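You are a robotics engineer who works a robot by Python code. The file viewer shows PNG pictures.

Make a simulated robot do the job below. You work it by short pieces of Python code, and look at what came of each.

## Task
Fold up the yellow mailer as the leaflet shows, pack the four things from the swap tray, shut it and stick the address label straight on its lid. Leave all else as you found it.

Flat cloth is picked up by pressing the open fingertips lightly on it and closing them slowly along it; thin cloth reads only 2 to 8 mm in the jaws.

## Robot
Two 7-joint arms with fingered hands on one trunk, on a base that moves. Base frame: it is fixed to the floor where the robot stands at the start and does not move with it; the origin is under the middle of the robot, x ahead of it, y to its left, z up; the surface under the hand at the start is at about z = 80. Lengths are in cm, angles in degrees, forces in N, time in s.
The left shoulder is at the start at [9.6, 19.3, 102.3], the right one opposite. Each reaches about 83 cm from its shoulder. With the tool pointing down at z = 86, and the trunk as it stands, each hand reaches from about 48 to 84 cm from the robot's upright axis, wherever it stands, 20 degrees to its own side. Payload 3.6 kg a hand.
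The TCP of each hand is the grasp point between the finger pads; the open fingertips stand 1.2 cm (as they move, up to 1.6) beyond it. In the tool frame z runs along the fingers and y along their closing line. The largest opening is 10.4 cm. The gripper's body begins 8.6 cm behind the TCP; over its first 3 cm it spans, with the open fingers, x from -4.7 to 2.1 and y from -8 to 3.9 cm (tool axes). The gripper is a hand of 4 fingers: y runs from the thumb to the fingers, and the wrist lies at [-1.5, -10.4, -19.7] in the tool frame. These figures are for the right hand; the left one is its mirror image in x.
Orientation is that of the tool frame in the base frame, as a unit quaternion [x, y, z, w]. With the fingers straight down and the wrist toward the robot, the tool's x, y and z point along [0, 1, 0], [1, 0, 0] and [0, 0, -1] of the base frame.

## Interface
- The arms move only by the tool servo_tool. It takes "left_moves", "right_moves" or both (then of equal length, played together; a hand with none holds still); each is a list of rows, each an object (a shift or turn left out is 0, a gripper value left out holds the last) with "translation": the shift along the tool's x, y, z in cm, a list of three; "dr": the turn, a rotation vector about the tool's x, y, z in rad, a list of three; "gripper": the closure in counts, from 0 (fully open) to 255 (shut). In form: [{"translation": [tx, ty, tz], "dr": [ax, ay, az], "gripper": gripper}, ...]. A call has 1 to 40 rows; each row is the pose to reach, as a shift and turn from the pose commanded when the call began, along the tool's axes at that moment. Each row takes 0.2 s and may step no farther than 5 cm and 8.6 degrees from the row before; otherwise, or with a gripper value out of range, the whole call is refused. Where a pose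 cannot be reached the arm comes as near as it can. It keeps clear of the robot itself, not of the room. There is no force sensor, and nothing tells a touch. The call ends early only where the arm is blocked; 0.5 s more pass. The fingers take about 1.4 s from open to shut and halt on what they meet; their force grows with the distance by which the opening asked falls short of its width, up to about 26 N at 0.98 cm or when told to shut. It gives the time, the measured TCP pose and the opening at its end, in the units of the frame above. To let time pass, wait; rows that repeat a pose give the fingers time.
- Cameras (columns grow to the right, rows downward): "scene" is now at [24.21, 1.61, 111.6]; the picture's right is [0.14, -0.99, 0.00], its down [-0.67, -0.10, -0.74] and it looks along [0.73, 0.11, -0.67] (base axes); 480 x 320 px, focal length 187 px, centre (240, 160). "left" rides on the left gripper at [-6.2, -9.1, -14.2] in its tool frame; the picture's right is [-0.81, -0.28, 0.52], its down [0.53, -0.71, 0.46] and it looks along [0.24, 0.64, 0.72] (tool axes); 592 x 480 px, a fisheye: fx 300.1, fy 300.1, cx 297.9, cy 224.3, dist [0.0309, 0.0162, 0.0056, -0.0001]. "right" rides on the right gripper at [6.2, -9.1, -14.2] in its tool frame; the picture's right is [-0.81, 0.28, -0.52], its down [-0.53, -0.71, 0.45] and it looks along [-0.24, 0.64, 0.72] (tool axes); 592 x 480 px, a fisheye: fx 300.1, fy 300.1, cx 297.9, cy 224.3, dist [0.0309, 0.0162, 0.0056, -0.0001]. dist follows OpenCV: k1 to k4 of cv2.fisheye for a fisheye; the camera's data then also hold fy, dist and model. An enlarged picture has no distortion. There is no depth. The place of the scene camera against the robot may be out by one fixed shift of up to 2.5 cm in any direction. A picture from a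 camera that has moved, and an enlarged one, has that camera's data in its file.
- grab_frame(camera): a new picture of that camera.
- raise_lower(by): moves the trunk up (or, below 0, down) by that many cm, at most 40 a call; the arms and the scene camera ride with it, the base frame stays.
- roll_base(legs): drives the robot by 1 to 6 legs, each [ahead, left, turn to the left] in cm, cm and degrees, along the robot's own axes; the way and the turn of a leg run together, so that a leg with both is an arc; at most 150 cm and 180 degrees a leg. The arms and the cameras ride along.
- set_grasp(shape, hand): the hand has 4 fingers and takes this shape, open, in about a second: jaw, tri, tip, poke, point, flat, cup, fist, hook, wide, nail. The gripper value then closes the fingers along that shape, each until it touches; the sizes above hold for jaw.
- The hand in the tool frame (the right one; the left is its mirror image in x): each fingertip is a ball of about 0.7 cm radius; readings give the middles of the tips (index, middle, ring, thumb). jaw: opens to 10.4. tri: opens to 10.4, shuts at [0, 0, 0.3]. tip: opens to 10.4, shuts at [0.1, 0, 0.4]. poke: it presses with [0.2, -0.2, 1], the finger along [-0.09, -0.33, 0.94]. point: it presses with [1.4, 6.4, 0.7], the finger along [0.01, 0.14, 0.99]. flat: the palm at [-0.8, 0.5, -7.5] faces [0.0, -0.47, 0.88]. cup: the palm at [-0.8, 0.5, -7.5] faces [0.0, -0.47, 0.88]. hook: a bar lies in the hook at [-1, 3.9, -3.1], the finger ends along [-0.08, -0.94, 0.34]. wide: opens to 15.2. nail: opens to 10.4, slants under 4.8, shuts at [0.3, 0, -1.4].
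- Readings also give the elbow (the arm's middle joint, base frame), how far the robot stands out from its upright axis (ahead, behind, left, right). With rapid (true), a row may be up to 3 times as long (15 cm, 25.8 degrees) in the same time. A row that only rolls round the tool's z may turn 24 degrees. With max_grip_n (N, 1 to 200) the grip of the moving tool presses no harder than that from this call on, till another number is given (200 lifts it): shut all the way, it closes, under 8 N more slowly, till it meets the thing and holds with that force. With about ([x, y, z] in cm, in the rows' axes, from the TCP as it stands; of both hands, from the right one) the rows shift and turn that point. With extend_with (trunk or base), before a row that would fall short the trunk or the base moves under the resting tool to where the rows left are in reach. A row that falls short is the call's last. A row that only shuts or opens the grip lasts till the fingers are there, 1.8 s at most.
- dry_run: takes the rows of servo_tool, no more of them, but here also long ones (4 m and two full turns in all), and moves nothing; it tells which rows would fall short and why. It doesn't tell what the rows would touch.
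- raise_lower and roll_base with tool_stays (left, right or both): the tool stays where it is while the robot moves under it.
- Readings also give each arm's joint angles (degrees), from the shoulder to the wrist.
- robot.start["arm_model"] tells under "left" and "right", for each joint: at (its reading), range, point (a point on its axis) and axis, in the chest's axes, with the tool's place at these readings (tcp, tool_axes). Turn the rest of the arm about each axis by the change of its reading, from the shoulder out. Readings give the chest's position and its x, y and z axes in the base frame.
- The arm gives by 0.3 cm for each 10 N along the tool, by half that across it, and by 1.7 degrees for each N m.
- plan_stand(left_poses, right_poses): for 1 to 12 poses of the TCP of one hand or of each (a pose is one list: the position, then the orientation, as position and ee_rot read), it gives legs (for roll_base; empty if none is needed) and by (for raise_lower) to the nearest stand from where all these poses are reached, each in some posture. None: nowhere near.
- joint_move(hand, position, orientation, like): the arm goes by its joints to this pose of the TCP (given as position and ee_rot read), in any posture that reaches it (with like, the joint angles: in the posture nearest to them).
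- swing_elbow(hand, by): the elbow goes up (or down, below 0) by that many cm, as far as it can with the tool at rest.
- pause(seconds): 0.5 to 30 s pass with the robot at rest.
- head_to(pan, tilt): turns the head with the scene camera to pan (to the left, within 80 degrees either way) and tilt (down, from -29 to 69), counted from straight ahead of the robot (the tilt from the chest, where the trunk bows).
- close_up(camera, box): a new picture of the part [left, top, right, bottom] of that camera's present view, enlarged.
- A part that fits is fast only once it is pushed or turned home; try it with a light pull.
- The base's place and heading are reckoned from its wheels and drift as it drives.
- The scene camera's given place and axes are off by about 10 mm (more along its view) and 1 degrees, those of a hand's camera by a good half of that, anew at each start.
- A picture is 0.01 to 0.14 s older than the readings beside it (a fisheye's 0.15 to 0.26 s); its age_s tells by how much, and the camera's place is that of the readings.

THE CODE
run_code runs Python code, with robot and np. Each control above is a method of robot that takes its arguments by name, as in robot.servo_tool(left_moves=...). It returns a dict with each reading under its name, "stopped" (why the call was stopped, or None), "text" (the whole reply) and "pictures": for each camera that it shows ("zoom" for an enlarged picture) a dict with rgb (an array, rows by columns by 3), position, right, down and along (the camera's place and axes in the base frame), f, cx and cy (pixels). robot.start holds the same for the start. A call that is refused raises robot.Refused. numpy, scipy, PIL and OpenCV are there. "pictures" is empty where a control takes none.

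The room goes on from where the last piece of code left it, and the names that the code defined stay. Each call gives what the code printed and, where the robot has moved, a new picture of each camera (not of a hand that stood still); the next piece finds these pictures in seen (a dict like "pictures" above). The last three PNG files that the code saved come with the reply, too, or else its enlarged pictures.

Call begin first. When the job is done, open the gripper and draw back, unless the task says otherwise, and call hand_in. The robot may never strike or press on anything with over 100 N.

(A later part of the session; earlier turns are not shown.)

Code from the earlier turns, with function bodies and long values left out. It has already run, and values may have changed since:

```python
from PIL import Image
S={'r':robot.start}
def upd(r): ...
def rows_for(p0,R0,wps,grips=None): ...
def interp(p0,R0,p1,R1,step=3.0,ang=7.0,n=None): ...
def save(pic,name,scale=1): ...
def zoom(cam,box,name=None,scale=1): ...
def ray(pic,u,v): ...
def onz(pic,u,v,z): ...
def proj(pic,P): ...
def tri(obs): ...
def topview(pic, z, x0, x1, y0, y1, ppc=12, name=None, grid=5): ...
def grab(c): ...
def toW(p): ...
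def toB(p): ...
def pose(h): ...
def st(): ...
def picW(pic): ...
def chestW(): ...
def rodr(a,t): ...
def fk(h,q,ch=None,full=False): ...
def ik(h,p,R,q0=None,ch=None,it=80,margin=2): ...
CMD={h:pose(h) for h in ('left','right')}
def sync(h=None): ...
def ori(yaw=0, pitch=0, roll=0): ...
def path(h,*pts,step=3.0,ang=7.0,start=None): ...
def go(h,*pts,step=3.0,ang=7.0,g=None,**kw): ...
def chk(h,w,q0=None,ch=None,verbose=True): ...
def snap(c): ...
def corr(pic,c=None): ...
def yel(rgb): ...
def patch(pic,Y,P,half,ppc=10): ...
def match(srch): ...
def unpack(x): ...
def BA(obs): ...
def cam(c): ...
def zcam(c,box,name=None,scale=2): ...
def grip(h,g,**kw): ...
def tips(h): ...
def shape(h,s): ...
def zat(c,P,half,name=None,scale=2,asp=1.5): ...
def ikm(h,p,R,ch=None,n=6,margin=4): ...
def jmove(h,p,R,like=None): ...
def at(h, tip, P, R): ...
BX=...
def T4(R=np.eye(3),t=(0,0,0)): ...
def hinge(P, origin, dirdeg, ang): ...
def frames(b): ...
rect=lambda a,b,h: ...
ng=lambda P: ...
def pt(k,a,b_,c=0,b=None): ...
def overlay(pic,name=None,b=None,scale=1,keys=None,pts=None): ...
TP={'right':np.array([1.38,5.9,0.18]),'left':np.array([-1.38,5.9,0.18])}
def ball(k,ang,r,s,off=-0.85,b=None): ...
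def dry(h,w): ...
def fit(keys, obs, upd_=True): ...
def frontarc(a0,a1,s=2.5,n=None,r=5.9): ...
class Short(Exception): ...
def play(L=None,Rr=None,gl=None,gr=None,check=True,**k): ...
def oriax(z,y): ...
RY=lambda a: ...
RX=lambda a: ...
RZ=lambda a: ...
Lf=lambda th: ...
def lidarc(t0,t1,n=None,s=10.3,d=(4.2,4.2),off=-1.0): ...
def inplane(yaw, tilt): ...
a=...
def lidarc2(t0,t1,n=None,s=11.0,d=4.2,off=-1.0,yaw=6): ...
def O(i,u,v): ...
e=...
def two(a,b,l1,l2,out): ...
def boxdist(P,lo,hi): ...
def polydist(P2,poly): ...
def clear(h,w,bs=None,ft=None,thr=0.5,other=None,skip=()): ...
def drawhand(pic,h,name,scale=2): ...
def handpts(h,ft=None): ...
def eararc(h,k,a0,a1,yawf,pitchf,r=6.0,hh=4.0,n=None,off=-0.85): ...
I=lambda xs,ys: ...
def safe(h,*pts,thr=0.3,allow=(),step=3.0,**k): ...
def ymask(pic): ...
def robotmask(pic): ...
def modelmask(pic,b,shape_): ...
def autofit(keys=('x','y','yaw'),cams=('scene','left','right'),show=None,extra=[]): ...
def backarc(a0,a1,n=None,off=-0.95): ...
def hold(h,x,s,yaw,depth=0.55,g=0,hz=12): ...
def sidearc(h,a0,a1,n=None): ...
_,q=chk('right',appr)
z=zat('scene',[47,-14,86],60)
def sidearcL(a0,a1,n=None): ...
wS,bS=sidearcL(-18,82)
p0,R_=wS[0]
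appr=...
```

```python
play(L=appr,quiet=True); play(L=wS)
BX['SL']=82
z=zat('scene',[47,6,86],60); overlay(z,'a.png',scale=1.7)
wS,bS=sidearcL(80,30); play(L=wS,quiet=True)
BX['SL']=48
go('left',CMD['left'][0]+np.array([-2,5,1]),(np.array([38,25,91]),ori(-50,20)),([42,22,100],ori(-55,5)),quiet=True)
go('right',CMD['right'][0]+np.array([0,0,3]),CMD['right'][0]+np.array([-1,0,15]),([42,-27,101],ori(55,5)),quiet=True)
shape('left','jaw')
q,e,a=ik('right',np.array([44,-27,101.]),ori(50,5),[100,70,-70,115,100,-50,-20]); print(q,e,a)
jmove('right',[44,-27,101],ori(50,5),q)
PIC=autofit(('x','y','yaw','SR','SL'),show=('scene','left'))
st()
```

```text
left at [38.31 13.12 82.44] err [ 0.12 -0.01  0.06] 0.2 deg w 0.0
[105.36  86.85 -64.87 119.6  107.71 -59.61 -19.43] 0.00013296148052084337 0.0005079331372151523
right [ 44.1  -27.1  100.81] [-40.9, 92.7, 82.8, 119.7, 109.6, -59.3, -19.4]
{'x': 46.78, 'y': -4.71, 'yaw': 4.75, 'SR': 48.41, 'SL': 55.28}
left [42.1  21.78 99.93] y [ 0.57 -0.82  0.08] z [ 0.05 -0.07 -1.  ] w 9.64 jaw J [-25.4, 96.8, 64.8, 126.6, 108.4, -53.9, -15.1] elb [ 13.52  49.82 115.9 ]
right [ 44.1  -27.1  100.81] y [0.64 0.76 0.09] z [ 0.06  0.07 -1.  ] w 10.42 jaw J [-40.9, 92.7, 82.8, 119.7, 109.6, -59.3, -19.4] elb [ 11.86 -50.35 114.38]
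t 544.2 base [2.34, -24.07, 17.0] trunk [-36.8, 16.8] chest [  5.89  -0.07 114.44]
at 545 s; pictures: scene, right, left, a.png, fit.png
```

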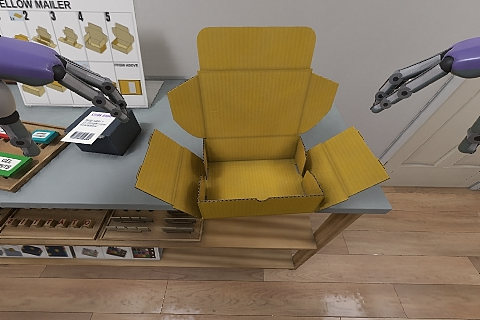

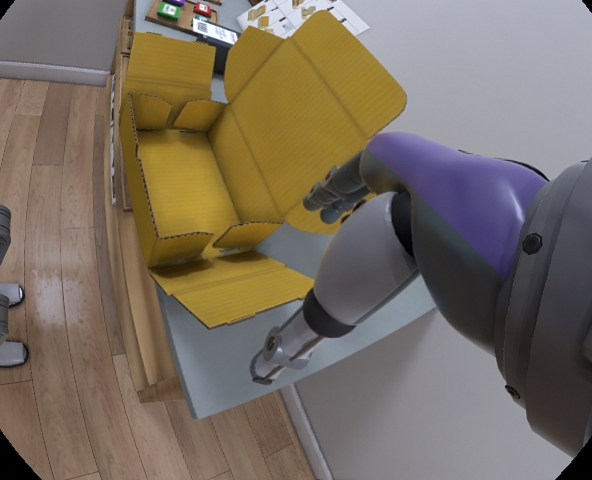

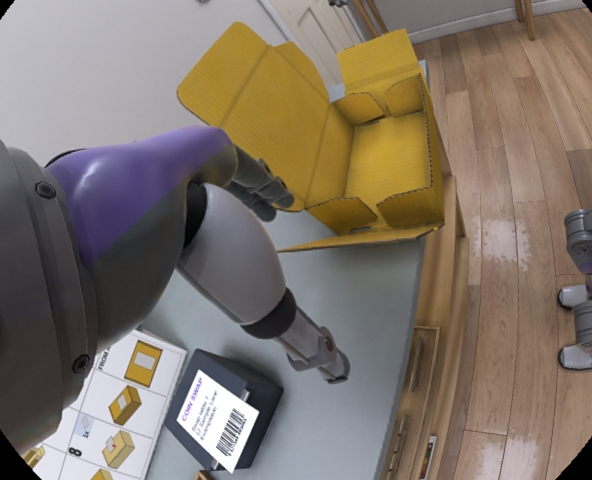

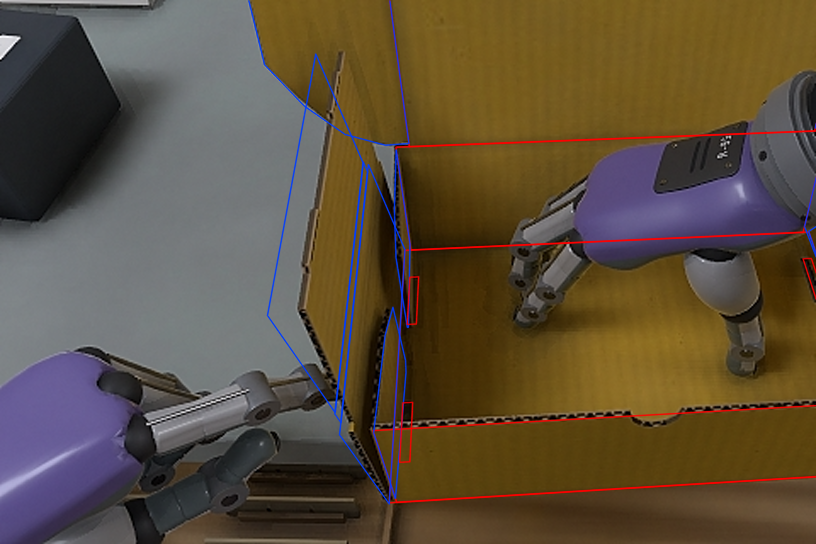

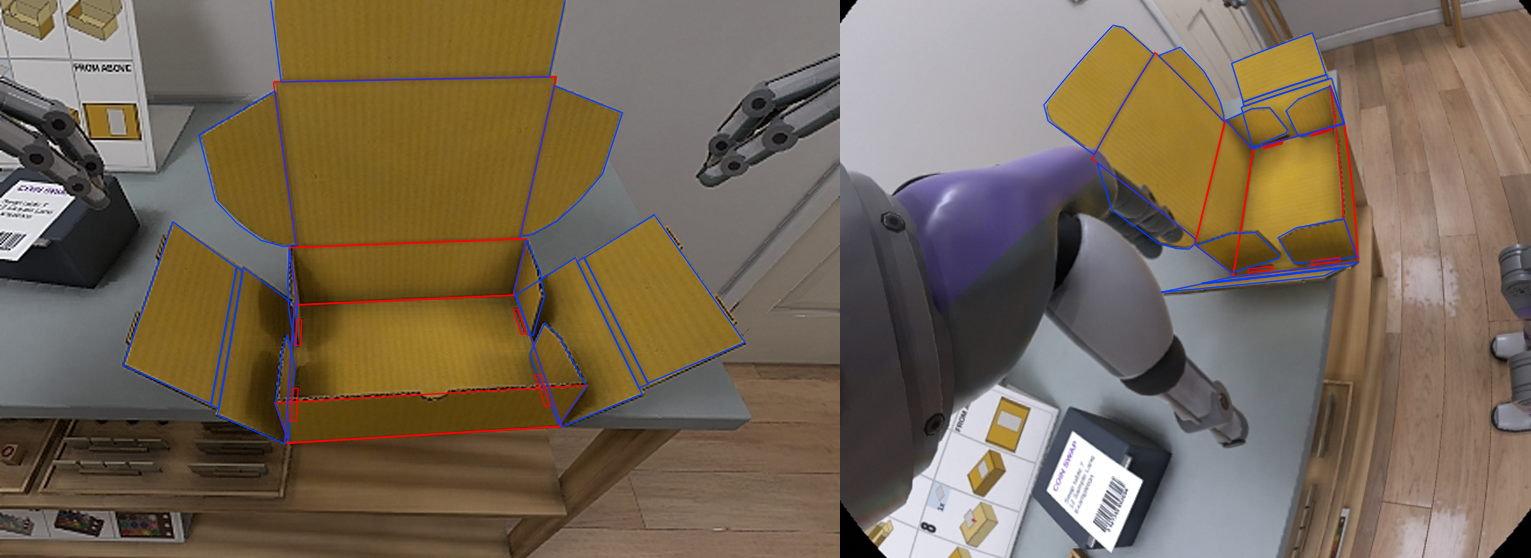

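```python
for h,s in (('right',-1),('left',1)):
    P=np.array([52,30.*s,104]); R=ori(-10*s,5)
    q,e,a=ik(h,P,R,[105,60,-65,105,80,-65,30]); print(q,e,a)
    jmove(h,P,R,q)
st()
```

```text
[111.2   76.13 -61.18 115.88  75.93 -72.01  30.27] 0.0003261108269194227 0.0013028968095882651
right [ 52.08 -30.05 103.99] [104.4, 75.5, -54.3, 115.8, 74.9, -73.0, 29.3]
[110.48  76.21 -61.54 115.82  75.65 -71.24  30.08] 0.00023704842169848398 0.001008124597884607
left [ 51.99  30.08 104.01] [4.8, 109.2, 37.1, 115.3, 88.3, -53.2, 32.6]
left [ 51.99  30.08 104.01] y [ 0.98 -0.17  0.09] z [ 0.09 -0.02 -1.  ] w 9.64 jaw J [4.8, 109.2, 37.1, 115.3, 88.3, -53.2, 32.6] elb [ 15.08  48.23 121.42]
right [ 52.03 -30.04 103.95] y [0.98 0.18 0.09] z [ 0.09  0.01 -1.  ] w 10.42 jaw J [120.4, 76.6, -67.6, 115.3, 78.5, -72.4, 29.7] elb [ 17.77 -48.93 112.7 ]
t 556.3 base [2.34, -24.07, 17.0] trunk [-36.8, 16.8] chest [  6.18  -0.03 112.91]
at 556 s; pictures: scene, right, left
```

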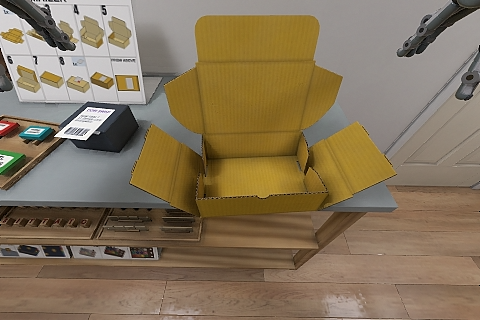

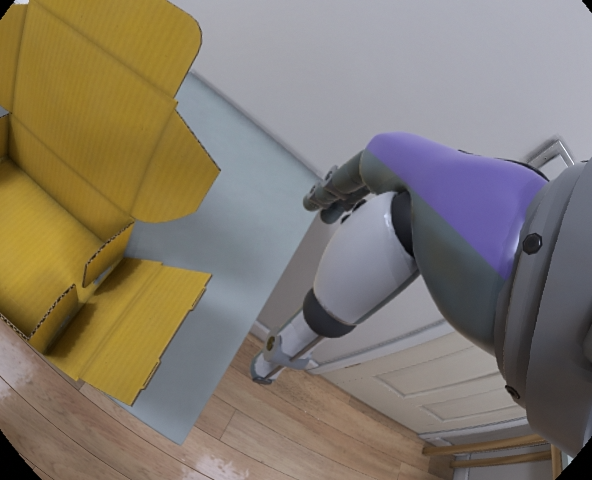

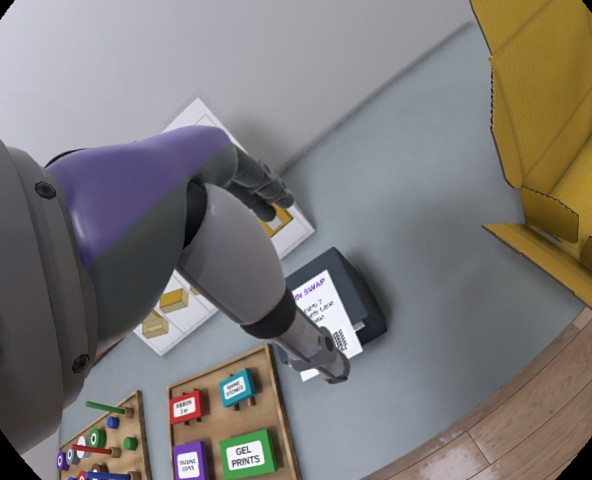

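```python
P=np.array([50,22,103.]); R=ori(0,0)
q,e,a=ik('left',P,R,[105,50,-65,105,80,-65,30]); print(q,e,a)
jmove('left',P,R,q)
grip('right',120,quiet=True)
Pg=pt('F',4.4,1.5); Rg=ori(BX['yaw'],-1)
safe('right',([43,-20,100],ori(10,-6)),(Pg+np.array([1.2,0,9]),ori(BX['yaw'],-8)),quiet=True)
safe('right',(Pg,Rg),step=1.5)
grip('right',255,max_grip_n=20)
bb=dict(BX); bb.update(x=50.5,y=-4.7,yaw=0)
go('right',(pt('F',4.4,1.5,0,bb),ori(1,-1)),step=0.7,ang=2)
BX.update(bb)
grip('right',120,quiet=True)
go('right',(CMD['right'][0]+np.array([1,0,7]),ori(0,-6)),([45,-12,99],ori(30,0)),([47,-30,100],ori(60,10)),quiet=True)
PIC=autofit(('x','y','yaw','SR','SL'),show=('scene','right')); st()
```

```text
[118.36  62.87 -63.88 123.11  69.88 -90.55  55.94] 0.005252180790302166 0.009573796706625604
left [ 50.05  22.04 102.92] [115.3, 61.9, -60.2, 123.2, 68.8, -92.4, 55.7]
right 10 rows; near: {}
right 7 rows; near: {}
right at [39.4  -6.66 84.76] err [0.18 0.18 0.24] 0.4 deg w 5.5
right at [39.39 -6.68 84.73] err [0.16 0.16 0.21] 0.4 deg w 0.0
right at [42.81 -6.19 84.61] err [0.01 0.01 0.09] 0.7 deg w 0.0
{'x': 50.2, 'y': -4.92, 'yaw': -1.36, 'SR': 46.94, 'SL': 52.88}
left [ 49.93  22.03 102.88] y [1. 0. 0.] z [ 0.  0. -1.] w 9.64 jaw J [116.9, 62.3, -61.6, 123.1, 69.5, -91.9, 55.8] elb [ 24.65  46.   111.71]
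right [ 47.03 -29.92 100.03] y [0.5  0.85 0.18] z [ 0.08  0.15 -0.98] w 5.42 jaw J [109.0, 83.7, -65.3, 104.9, 122.1, -65.3, -42.1] elb [ 14.28 -49.94 111.55]
t 577.9 base [2.34, -24.07, 17.0] trunk [-35.1, 18.5] chest [  6.26   0.02 112.83]
at 579 s; pictures: scene, right, left, fit.png
```

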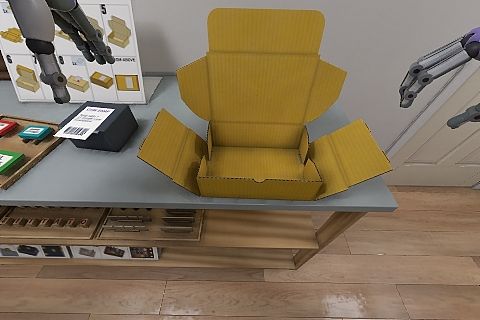

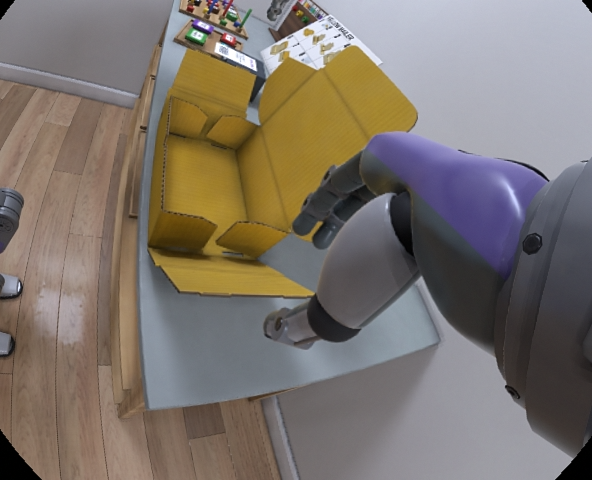

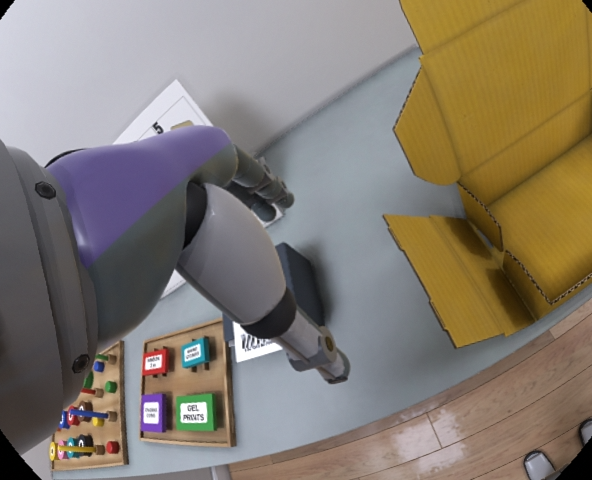

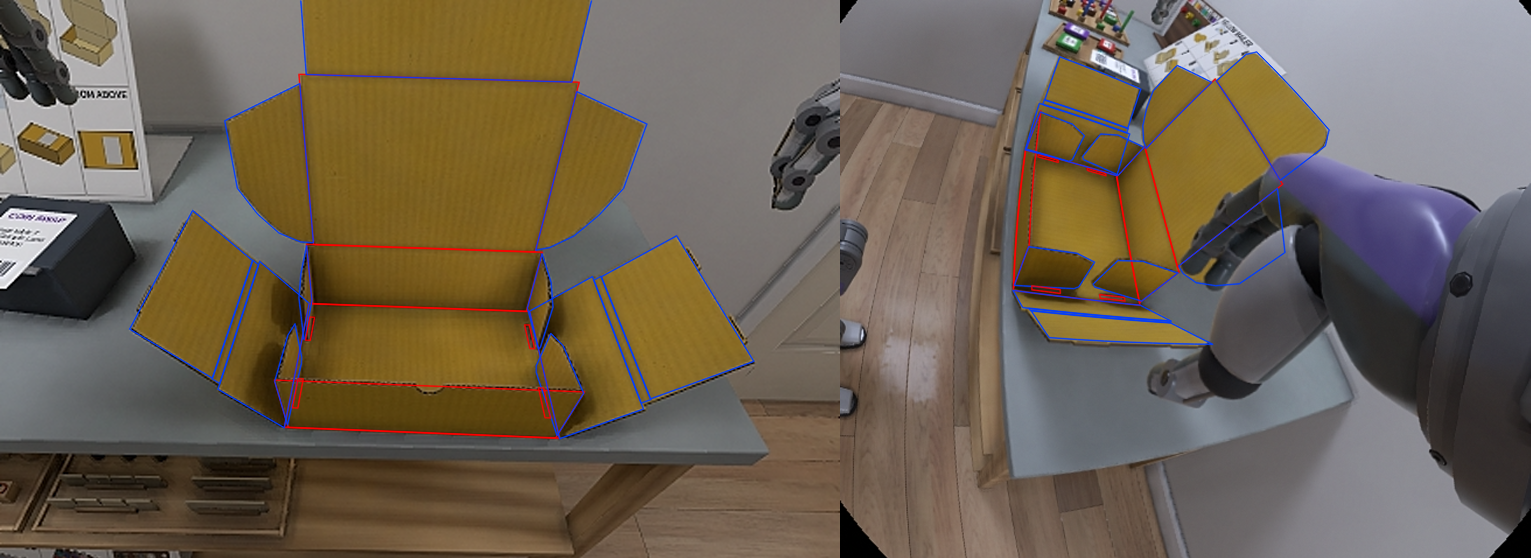

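```python
def rollpose(h,Fuh,p,D,xb=-1.0,yaw=86):
    sg=-1 if h=='right' else 1
    R=ori(BX['yaw']-sg*yaw,p)
    Pf=pt('floor',xb,sg*(12.15-Fuh[0]),Fuh[1])
    return (Pf-R.apply([0,D/2,0.4]),R)
def Fpos(Sa,phi,rho,off=0.85):
    # inward u, height h of a ball on the outer face of the inner panel
    a=np.radians(Sa); d=lambda t:np.array([-np.cos(t),np.sin(t)]); n=lambda t:np.array([-np.sin(t),-np.cos(t)])
    t1=a+np.radians(phi/2); t2=a+np.radians(phi)
    return 7.25*d(a)+0.75*d(t1)+rho*d(t2)+off*n(t2)
gD=lambda D:int(np.clip(round((11.8-D)/0.0402),0,255))
def stage1(h,S0):
    k='R' if h=='right' else 'L'; w=[];bs=[]
    seq=[(Sa,np.interp(Sa,[S0,90],[0,25]),np.interp(Sa,[S0-8,90],[2.0,1.0])) for Sa in np.arange(S0-8,90,6)]+[(90,ph,0.9) for ph in np.arange(25,96,10)]
    for Sa,ph,off in seq:
        F=Fpos(Sa,ph,4.6,off); p=np.interp(Sa+ph,[45,115,185],[45,38,27])
        w.append(rollpose(h,F,p,8.0)); b=dict(BX); b.update({'S'+k:max(Sa,S0),'P'+k:ph/2,'I'+k:ph/2}); bs.append(b)
    return w,bs
hold('left',-0.5,3.2,-66,depth=0.45,hz=17)
grip('right',gD(8.0),quiet=True); print(S['r']['right_fingertips'])
w1,b1=stage1('right',BX['SR']); clear('right',w1,b1)
p0,R_=w1[0]
appr=path('right',(p0+np.array([0,-7,7]),R_),(p0+np.array([0,-3,0]),R_),(p0,R_)); clear('right',appr)
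dry('right',appr+w1)
print([(p+R.apply([0,-4,0.3])).round(1) for p,R in w1[-3:]],pt('floor',0,-12.15,0))
```

```text
left 10 rows; near: {}
left 6 rows; near: {}
left at [49.73 -1.81 81.31] err [-0.05 -0.1   0.51] 0.8 deg w 9.61
[81.04 81.12 81.38 81.11]
[[0.61, 4.0, 0.42], [-1.1, 3.99, 0.35], [-2.84, 3.98, -0.02], [-0.05, -3.99, 0.29]]
right 17 rows; near: {'table/thumb': (0.2, 0), 'IR/middle': (0.1, 2), 'IR/index': (0.0, 9), 'IR/ring': (0.4, 16)}
right 11 rows; near: {'table/thumb': (0.2, 10)}
every row is in reach
right fingertips at the last pose, as now bent (base frame): [[52.0, -21.1, 88.4], [53.7, -20.7, 88.4], [55.4, -20.6, 88.7], [54.0, -28.0, 84.9]]
[array([ 48.4, -19.3,  86.1]), array([ 48.4, -19.1,  85.5]), array([ 48.4, -19. ,  84.8])] [ 49.92 -17.07  80.12]
at 587 s; pictures: scene, right, left
```

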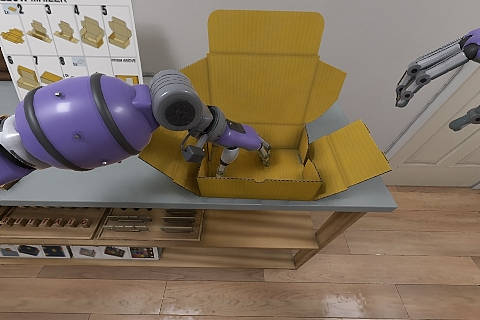

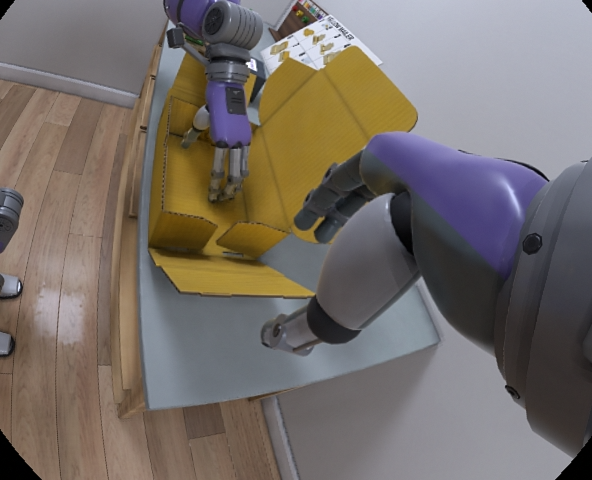

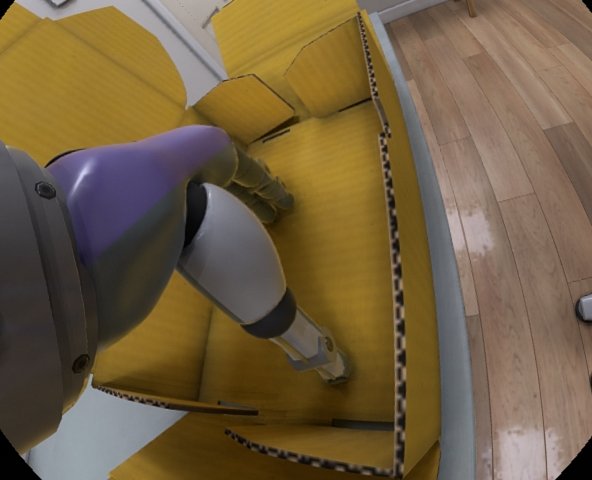

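```python
w1=w1[1:]; b1=b1[1:]
p0,R_=w1[0]
appr=path('right',(p0+np.array([0,-7,7]),R_),(p0+np.array([0,-3,0]),R_),(p0,R_)); clear('right',appr)
play(Rr=appr,quiet=True); play(Rr=w1)
BX.update(SR=90,PR=47,IR=47)
z=zat('scene',[49,-13,86],42); overlay(z,'a.png',scale=1.8)
save(zat('left',pt('floor',-2,-10,6),80),'b.png',1.2)
print(tips('right'))
```

```text
right 11 rows; near: {'IR/middle': (0.2, 10)}
right at [ 48.77 -15.51  87.15] err [0.08 0.05 0.24] 0.5 deg w 6.52
[[ 48.51 -11.72  88.62]
 [ 50.21 -11.92  88.68]
 [ 51.93 -12.27  89.  ]
 [ 48.44 -19.01  85.04]]
at 597 s; pictures: scene, right, a.png, b.png
```

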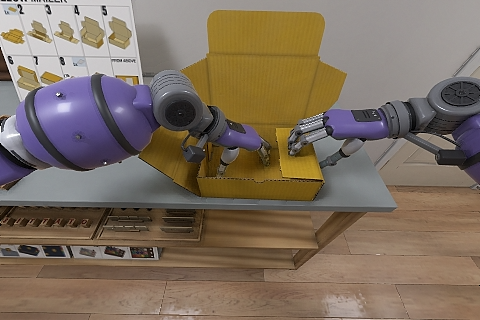

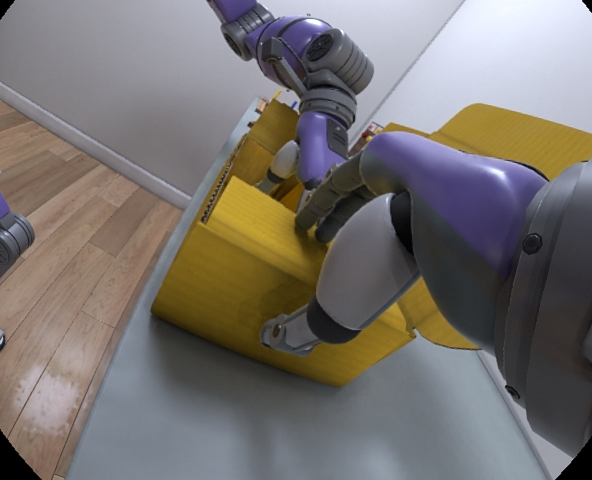

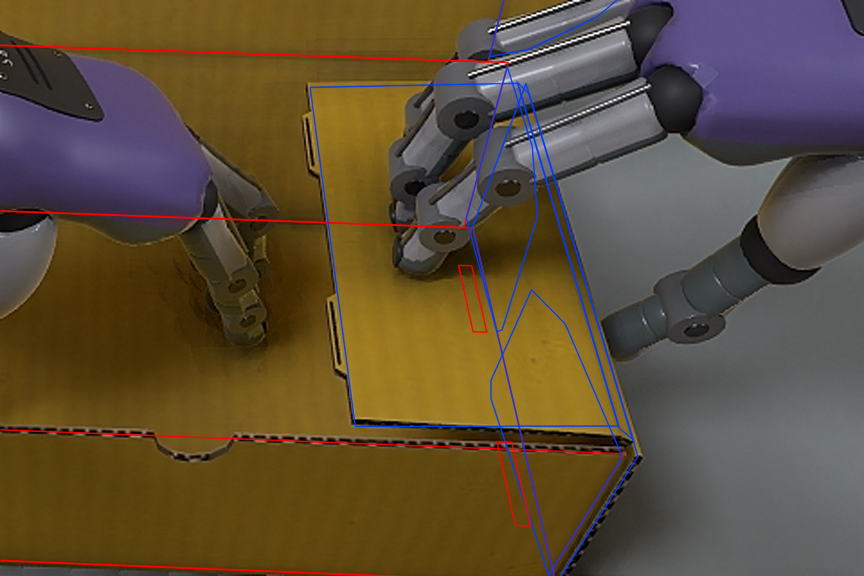

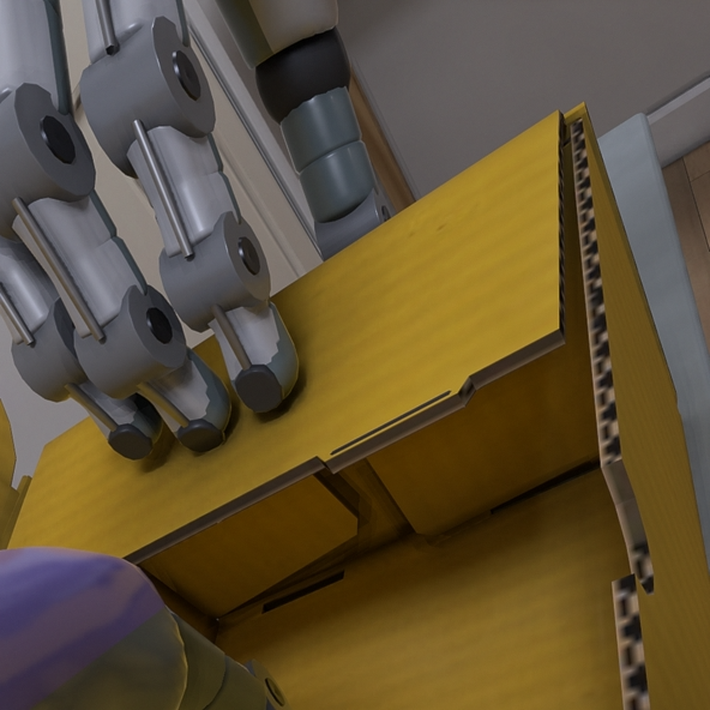

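```python
def stage2(h,phis,rho=4.6):
    k='R' if h=='right' else 'L'; w=[];bs=[];gs=[]
    for ph in phis:
        F=Fpos(90,ph,rho,0.85); uT=np.interp(ph,[95,125],[-1.9,-1.05]); p=np.interp(ph,[95,130,160,180],[27,16,6,2])
        D=(F[0]-uT)/np.cos(np.radians(p)); w.append(rollpose(h,F,p,D)); gs.append(gD(D))
        b=dict(BX); b.update({'S'+k:90,'P'+k:ph/2,'I'+k:ph/2}); bs.append(b)
    return w,bs,gs
w2,b2,g2=stage2('right',[107,118,129,140,150]); print(g2)
play(Rr=w2,gr=g2,max_grip_n=26)
BX.update(PR=75,IR=75)
z=zat('scene',[49,-13,85],42); overlay(z,'a.png',scale=1.8)
save(zat('left',pt('floor',-1,-10,3),80),'b.png',1.2)
print(tips('right'))
```

```text
[109, 126, 142, 157, 172]
right at [ 48.8  -15.5   84.66] err [0.03 0.24 0.66] 1.0 deg w 4.82
[[ 48.55 -12.13  84.87]
 [ 50.16 -12.04  84.99]
 [ 51.95 -12.52  85.08]
 [ 48.43 -18.01  83.91]]
at 601 s; pictures: scene, right, a.png, b.png
```

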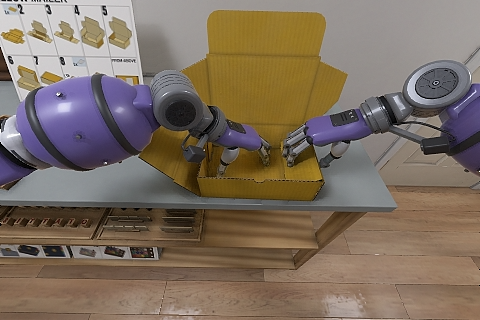

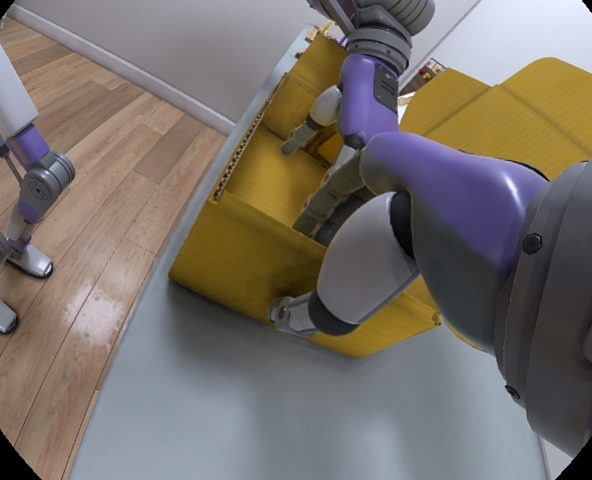

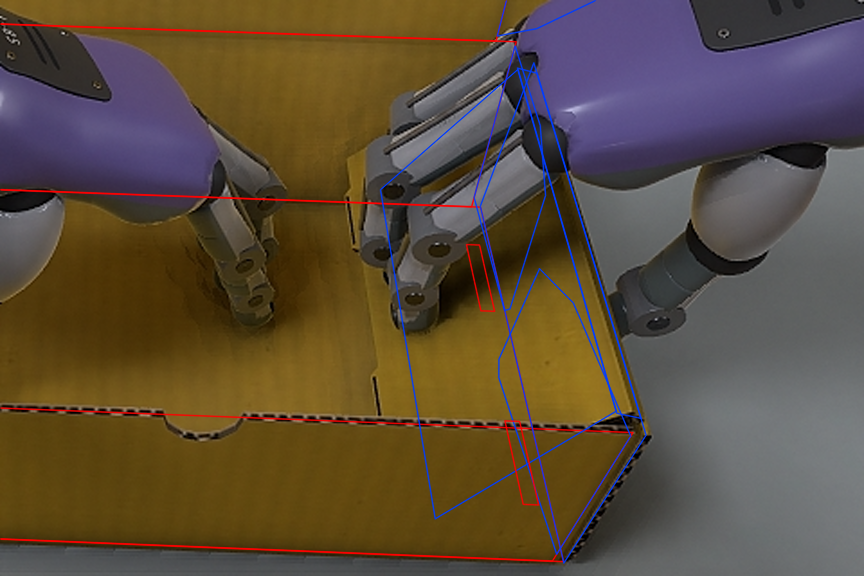

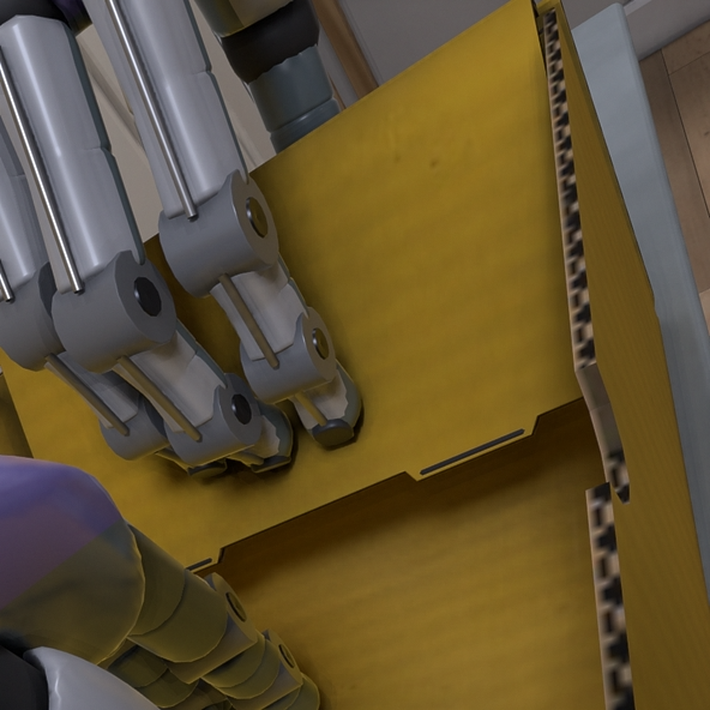

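```python
print(S['r']['right_fingertips'],S['r']['right_gripper_width'])
save(zat('right',pt('floor',-7,-12,6.5),38),'a.png',1.2)
save(zat('scene',pt('floor',-7,-11.5,6.5),14),'b.png',1.6)
save(zat('scene',pt('floor',7,-10,6.5),18),'c.png',1.6)
```

```text
[[0.56, 3.32, 0.39], [-1.03, 3.58, 0.32], [-2.86, 3.29, 0.18], [0.13, -2.62, 0.28]] 4.82
at 605 s; pictures: a.png, b.png, c.png
```

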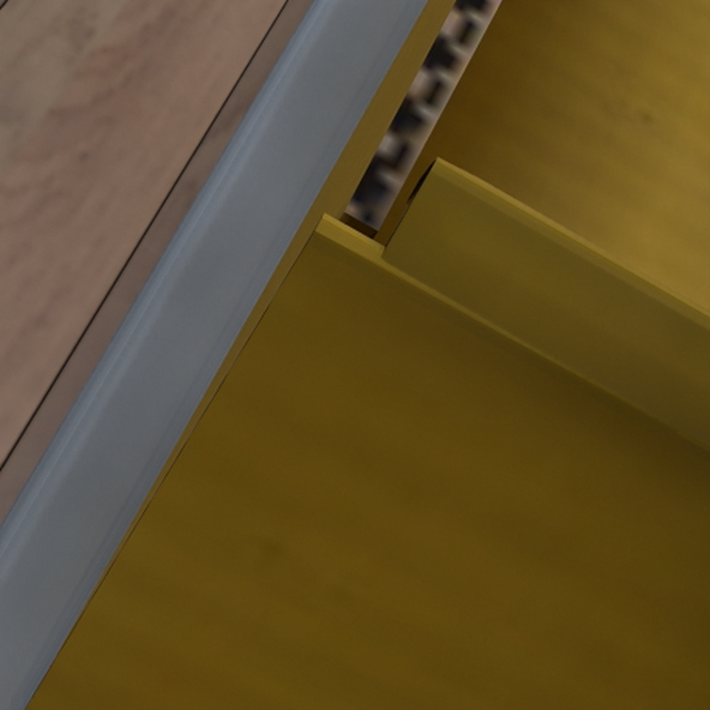

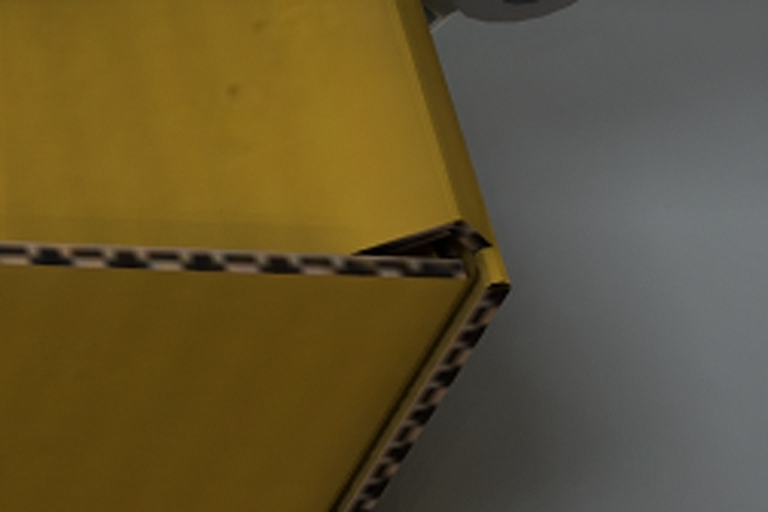

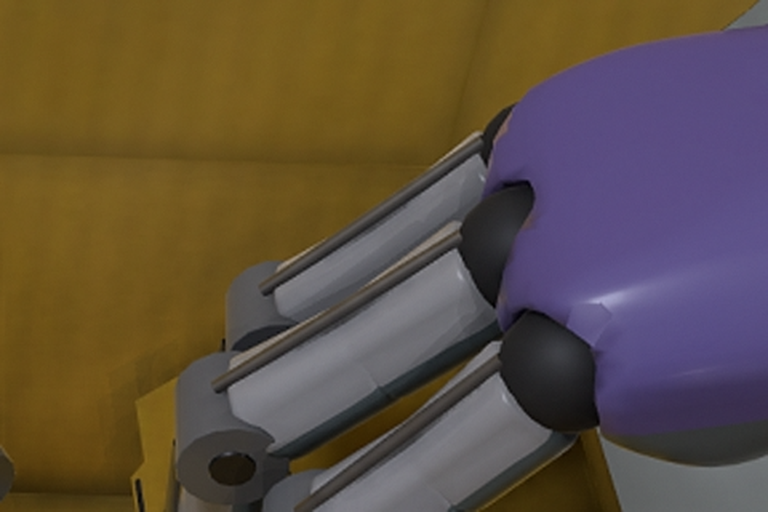

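```python
z0=zat('scene',[52,-8,90],70)
w2,b2,g2=stage2('right',[135,122,108]); play(Rr=w2,gr=g2)
BX.update(PR=54,IR=54)
z=zat('scene',[52,-8,90],70)
Image.fromarray(np.hstack([overlay(z0,scale=1.5),overlay(z,scale=1.5)])).save('a.png')
zl=zat('left',pt('floor',0,-11,3),80); save(zl,'b.png',1.4)
print(tips('right'))
```

```text
right at [ 48.67 -15.34  86.24] err [-0.04 -0.01  0.11] 0.3 deg w 5.76
[[ 48.31 -11.88  87.31]
 [ 50.13 -11.89  87.2 ]
 [ 51.8  -12.21  87.64]
 [ 48.38 -18.73  84.47]]
at 609 s; pictures: scene, right, a.png, b.png
```

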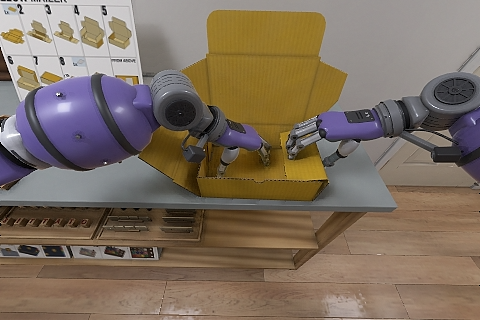

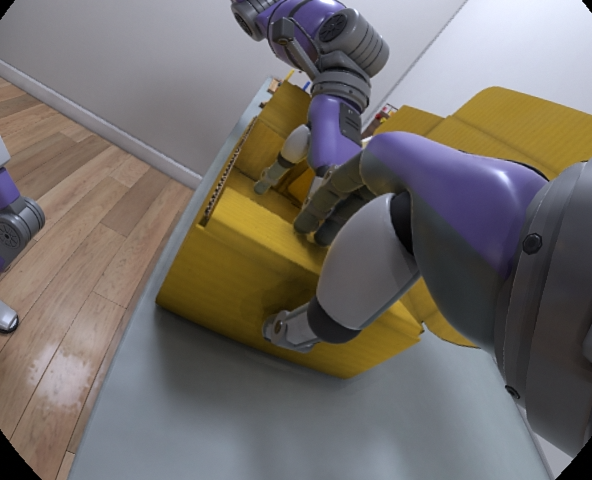

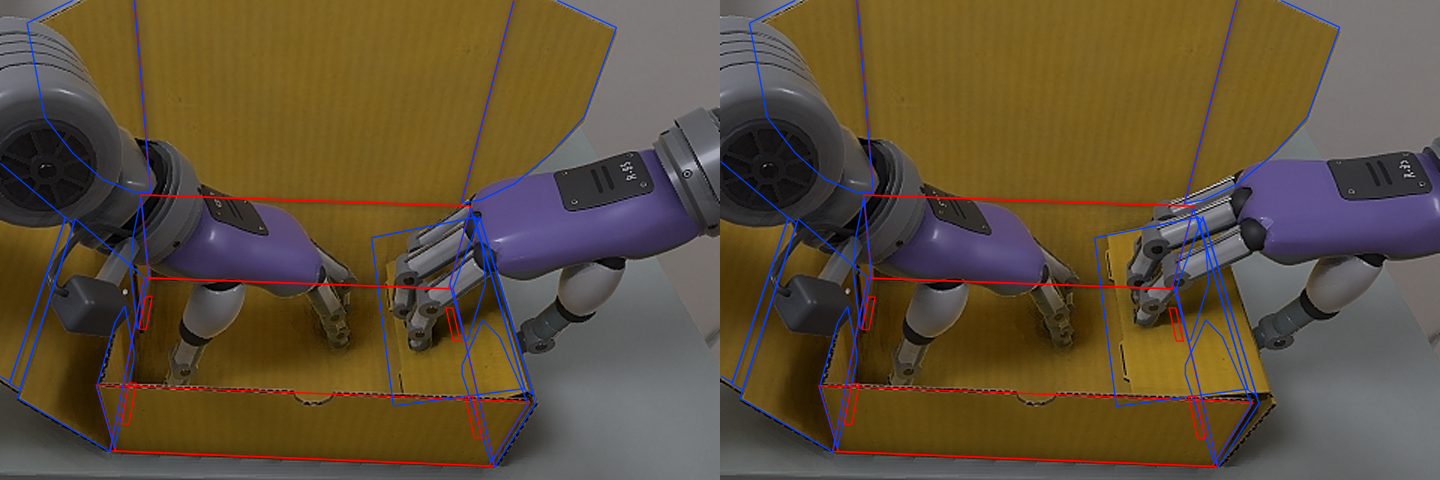

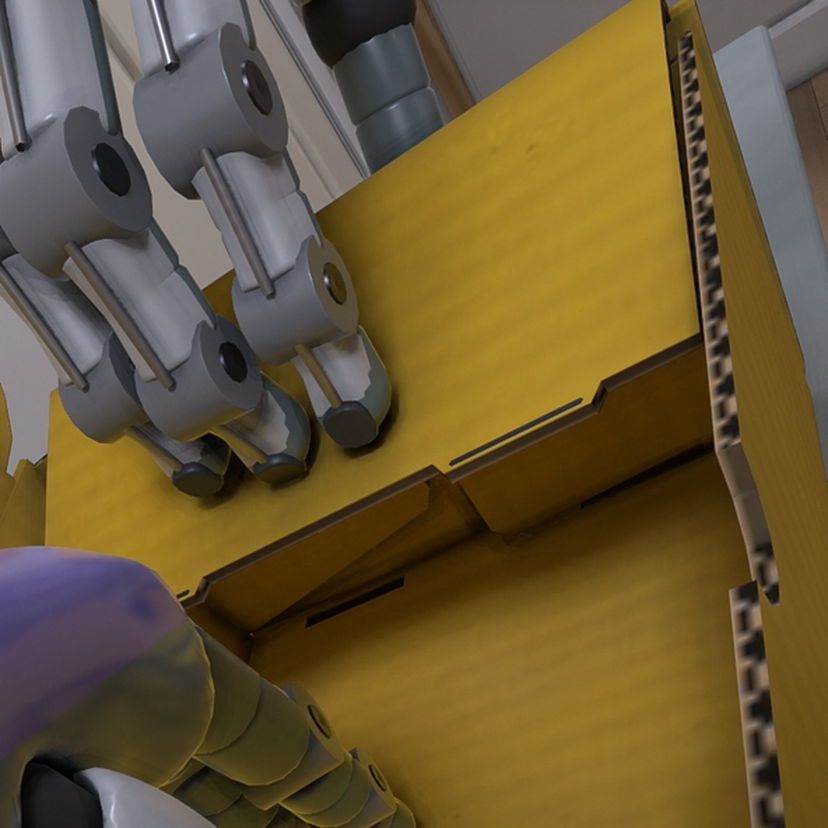

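```python
w2,b2,g2=stage2('right',[120,134]); play(Rr=w2,gr=g2)
go('left',CMD['left'][0]+np.array([0,0,1.2]),CMD['left'][0]+np.array([0,1,6]),quiet=True)
print(pose('right')[0]-CMD['right'][0],S['r']['right_fingertips'])
w2,b2,g2=stage2('right',[141,148,155,162,168]); 
play(Rr=w2+[w2[-1]]*4,gr=255,max_grip_n=10)
print(S['r']['right_fingertips']); print(tips('right'))
BX.update(PR=85,IR=85)
z=zat('scene',[49,-13,85],42); overlay(z,'a.png',scale=1.8)
save(zat('left',pt('floor',-1,-10,3),70),'b.png',1.2)
```

```text
right at [ 48.66 -15.33  84.85] err [-0.1   0.04  0.12] 0.4 deg w 4.66
[-0.06  0.08  0.08] [[0.58, 2.51, 0.39], [-1.06, 2.6, 0.45], [-2.72, 2.63, -0.01], [0.03, -2.48, 0.27]]
right at [ 48.73 -16.05  83.84] err [-0.08  0.28  0.45] 0.6 deg w 2.48
[[0.5, 1.64, 0.37], [-1.15, 1.89, 0.26], [-2.71, 2.33, -0.11], [0.0, -1.26, 0.08]]
[[ 48.4  -14.34  83.61]
 [ 50.06 -14.27  83.74]
 [ 51.66 -14.02  84.14]
 [ 48.6  -17.29  83.65]]
at 616 s; pictures: scene, right, left, a.png, b.png
```

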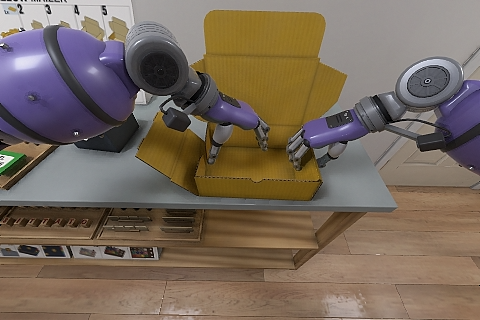

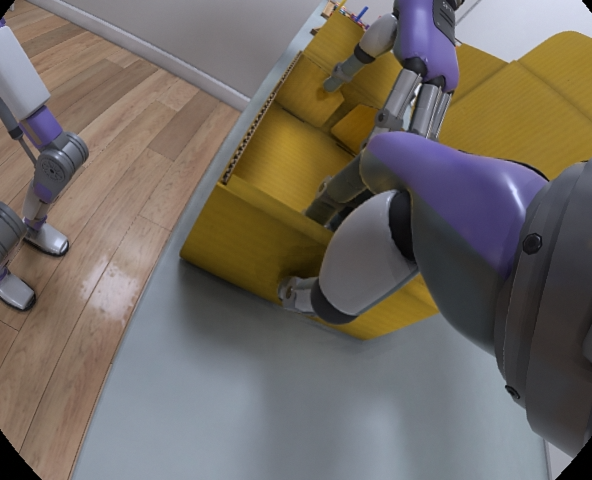

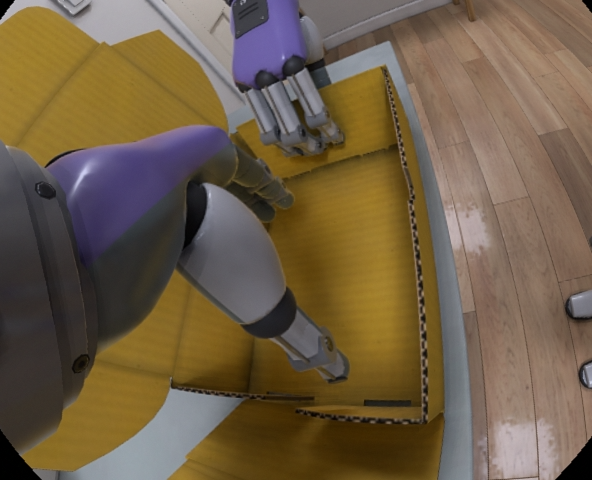

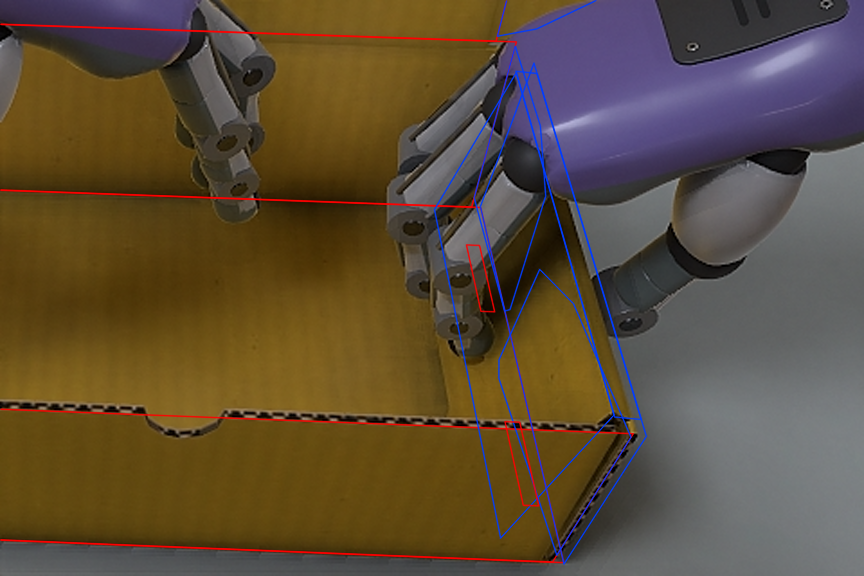

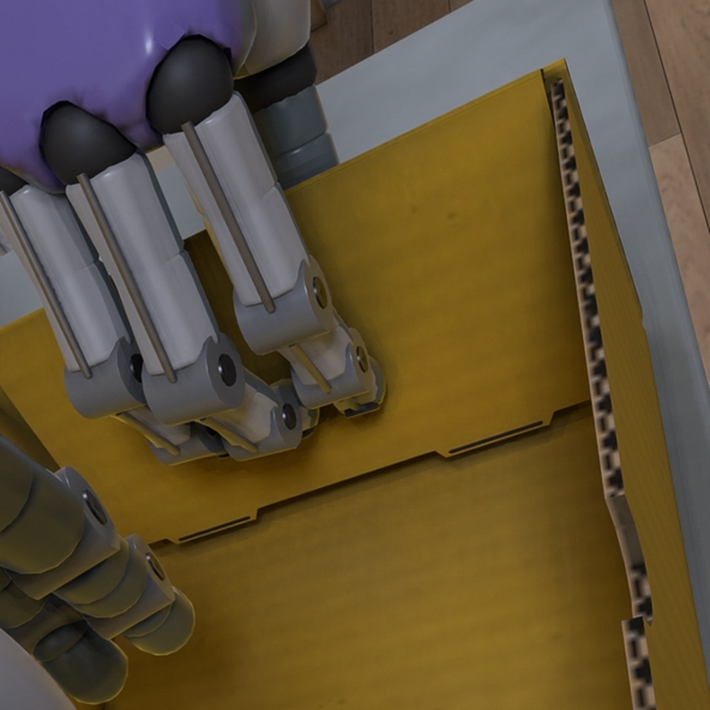

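```python
p,R=CMD['right']
play(Rr=[(p+np.array([0,0.1,0.3]),R)]*6,gr=255,max_grip_n=26)
print(S['r']['right_fingertips'])
save(zat('left',pt('floor',-1,-10,2),55),'b.png',1.4)
```

```text
right at [ 48.82 -16.08  83.85] err [0.02 0.15 0.16] 0.5 deg w 1.86
[[0.77, 1.41, 0.29], [-1.04, 1.6, 0.38], [-2.8, 1.77, -0.11], [-0.01, -1.1, 0.12]]
at 620 s; pictures: scene, right, b.png
```

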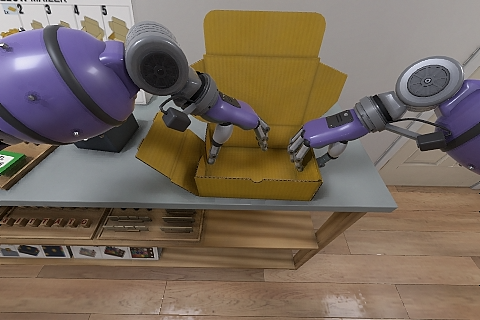

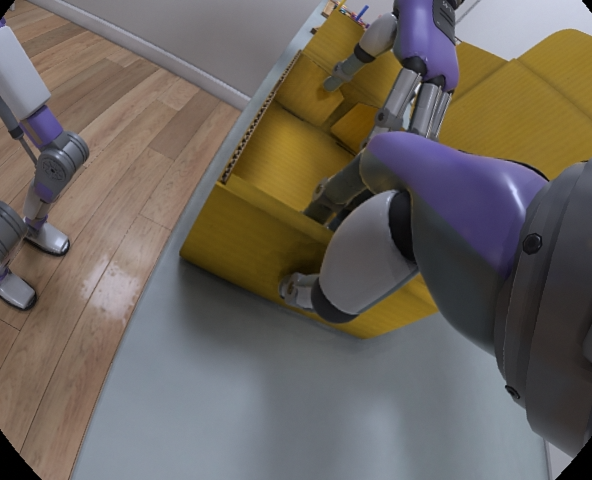

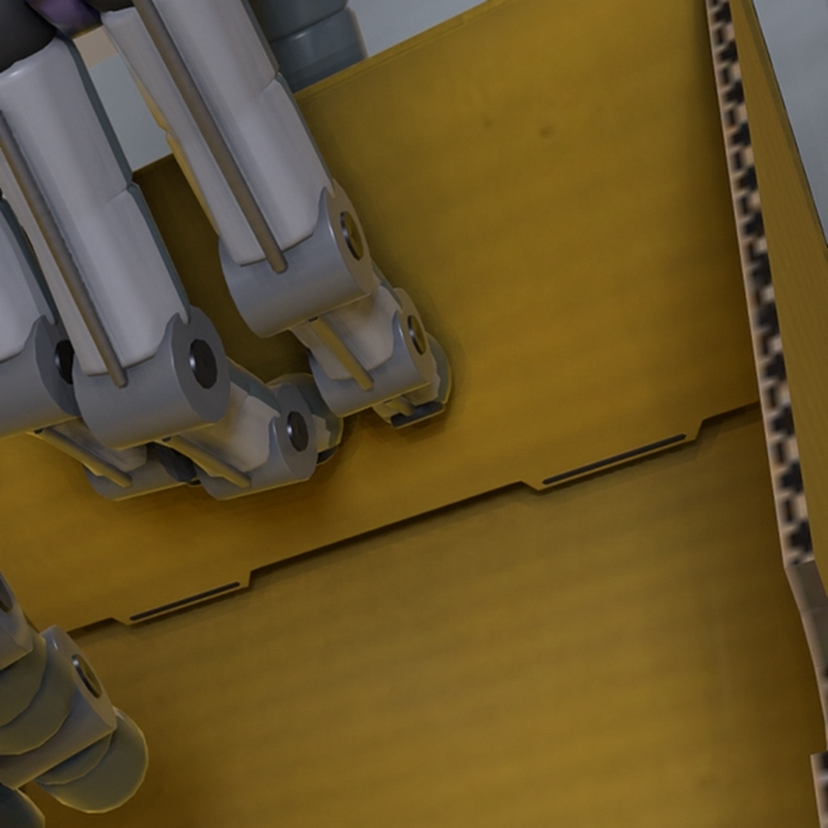

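```python
zl=zat('left',pt('floor',-1,-10,2),55)
def tobox(P): T=frames(BX)['floor']; return (np.array(P)-T[:3,3])@T[:3,:3]
print(tobox(onz(zl,540/1.4,490/1.4,80.25)),tobox(onz(zl,130/1.4,626/1.4,80.25)))
p,R=CMD['right']; Pth=p+R.apply([0,-1.1,0.15])
R2=ori(BX['yaw']+88,18)
go('right',(Pth-R2.apply([0,-1.1,0.15])+np.array([0,0,0.1]),R2),ang=3)
print(S['r']['right_fingertips'])
zl=zat('left',pt('floor',-1,-10,2),55); save(zl,'b.png',1.4)
```

```text
[-2.79 -9.88  0.13] [ 5.47 -9.86  0.13]
right at [ 48.66 -16.16  84.1 ] err [-0.1   0.14  0.06] 0.6 deg w 1.66
[[0.77, 1.46, 0.27], [-1.06, 1.53, 0.3], [-2.72, 1.41, -0.12], [0.19, -0.96, 0.04]]
at 624 s; pictures: scene, right, b.png
```

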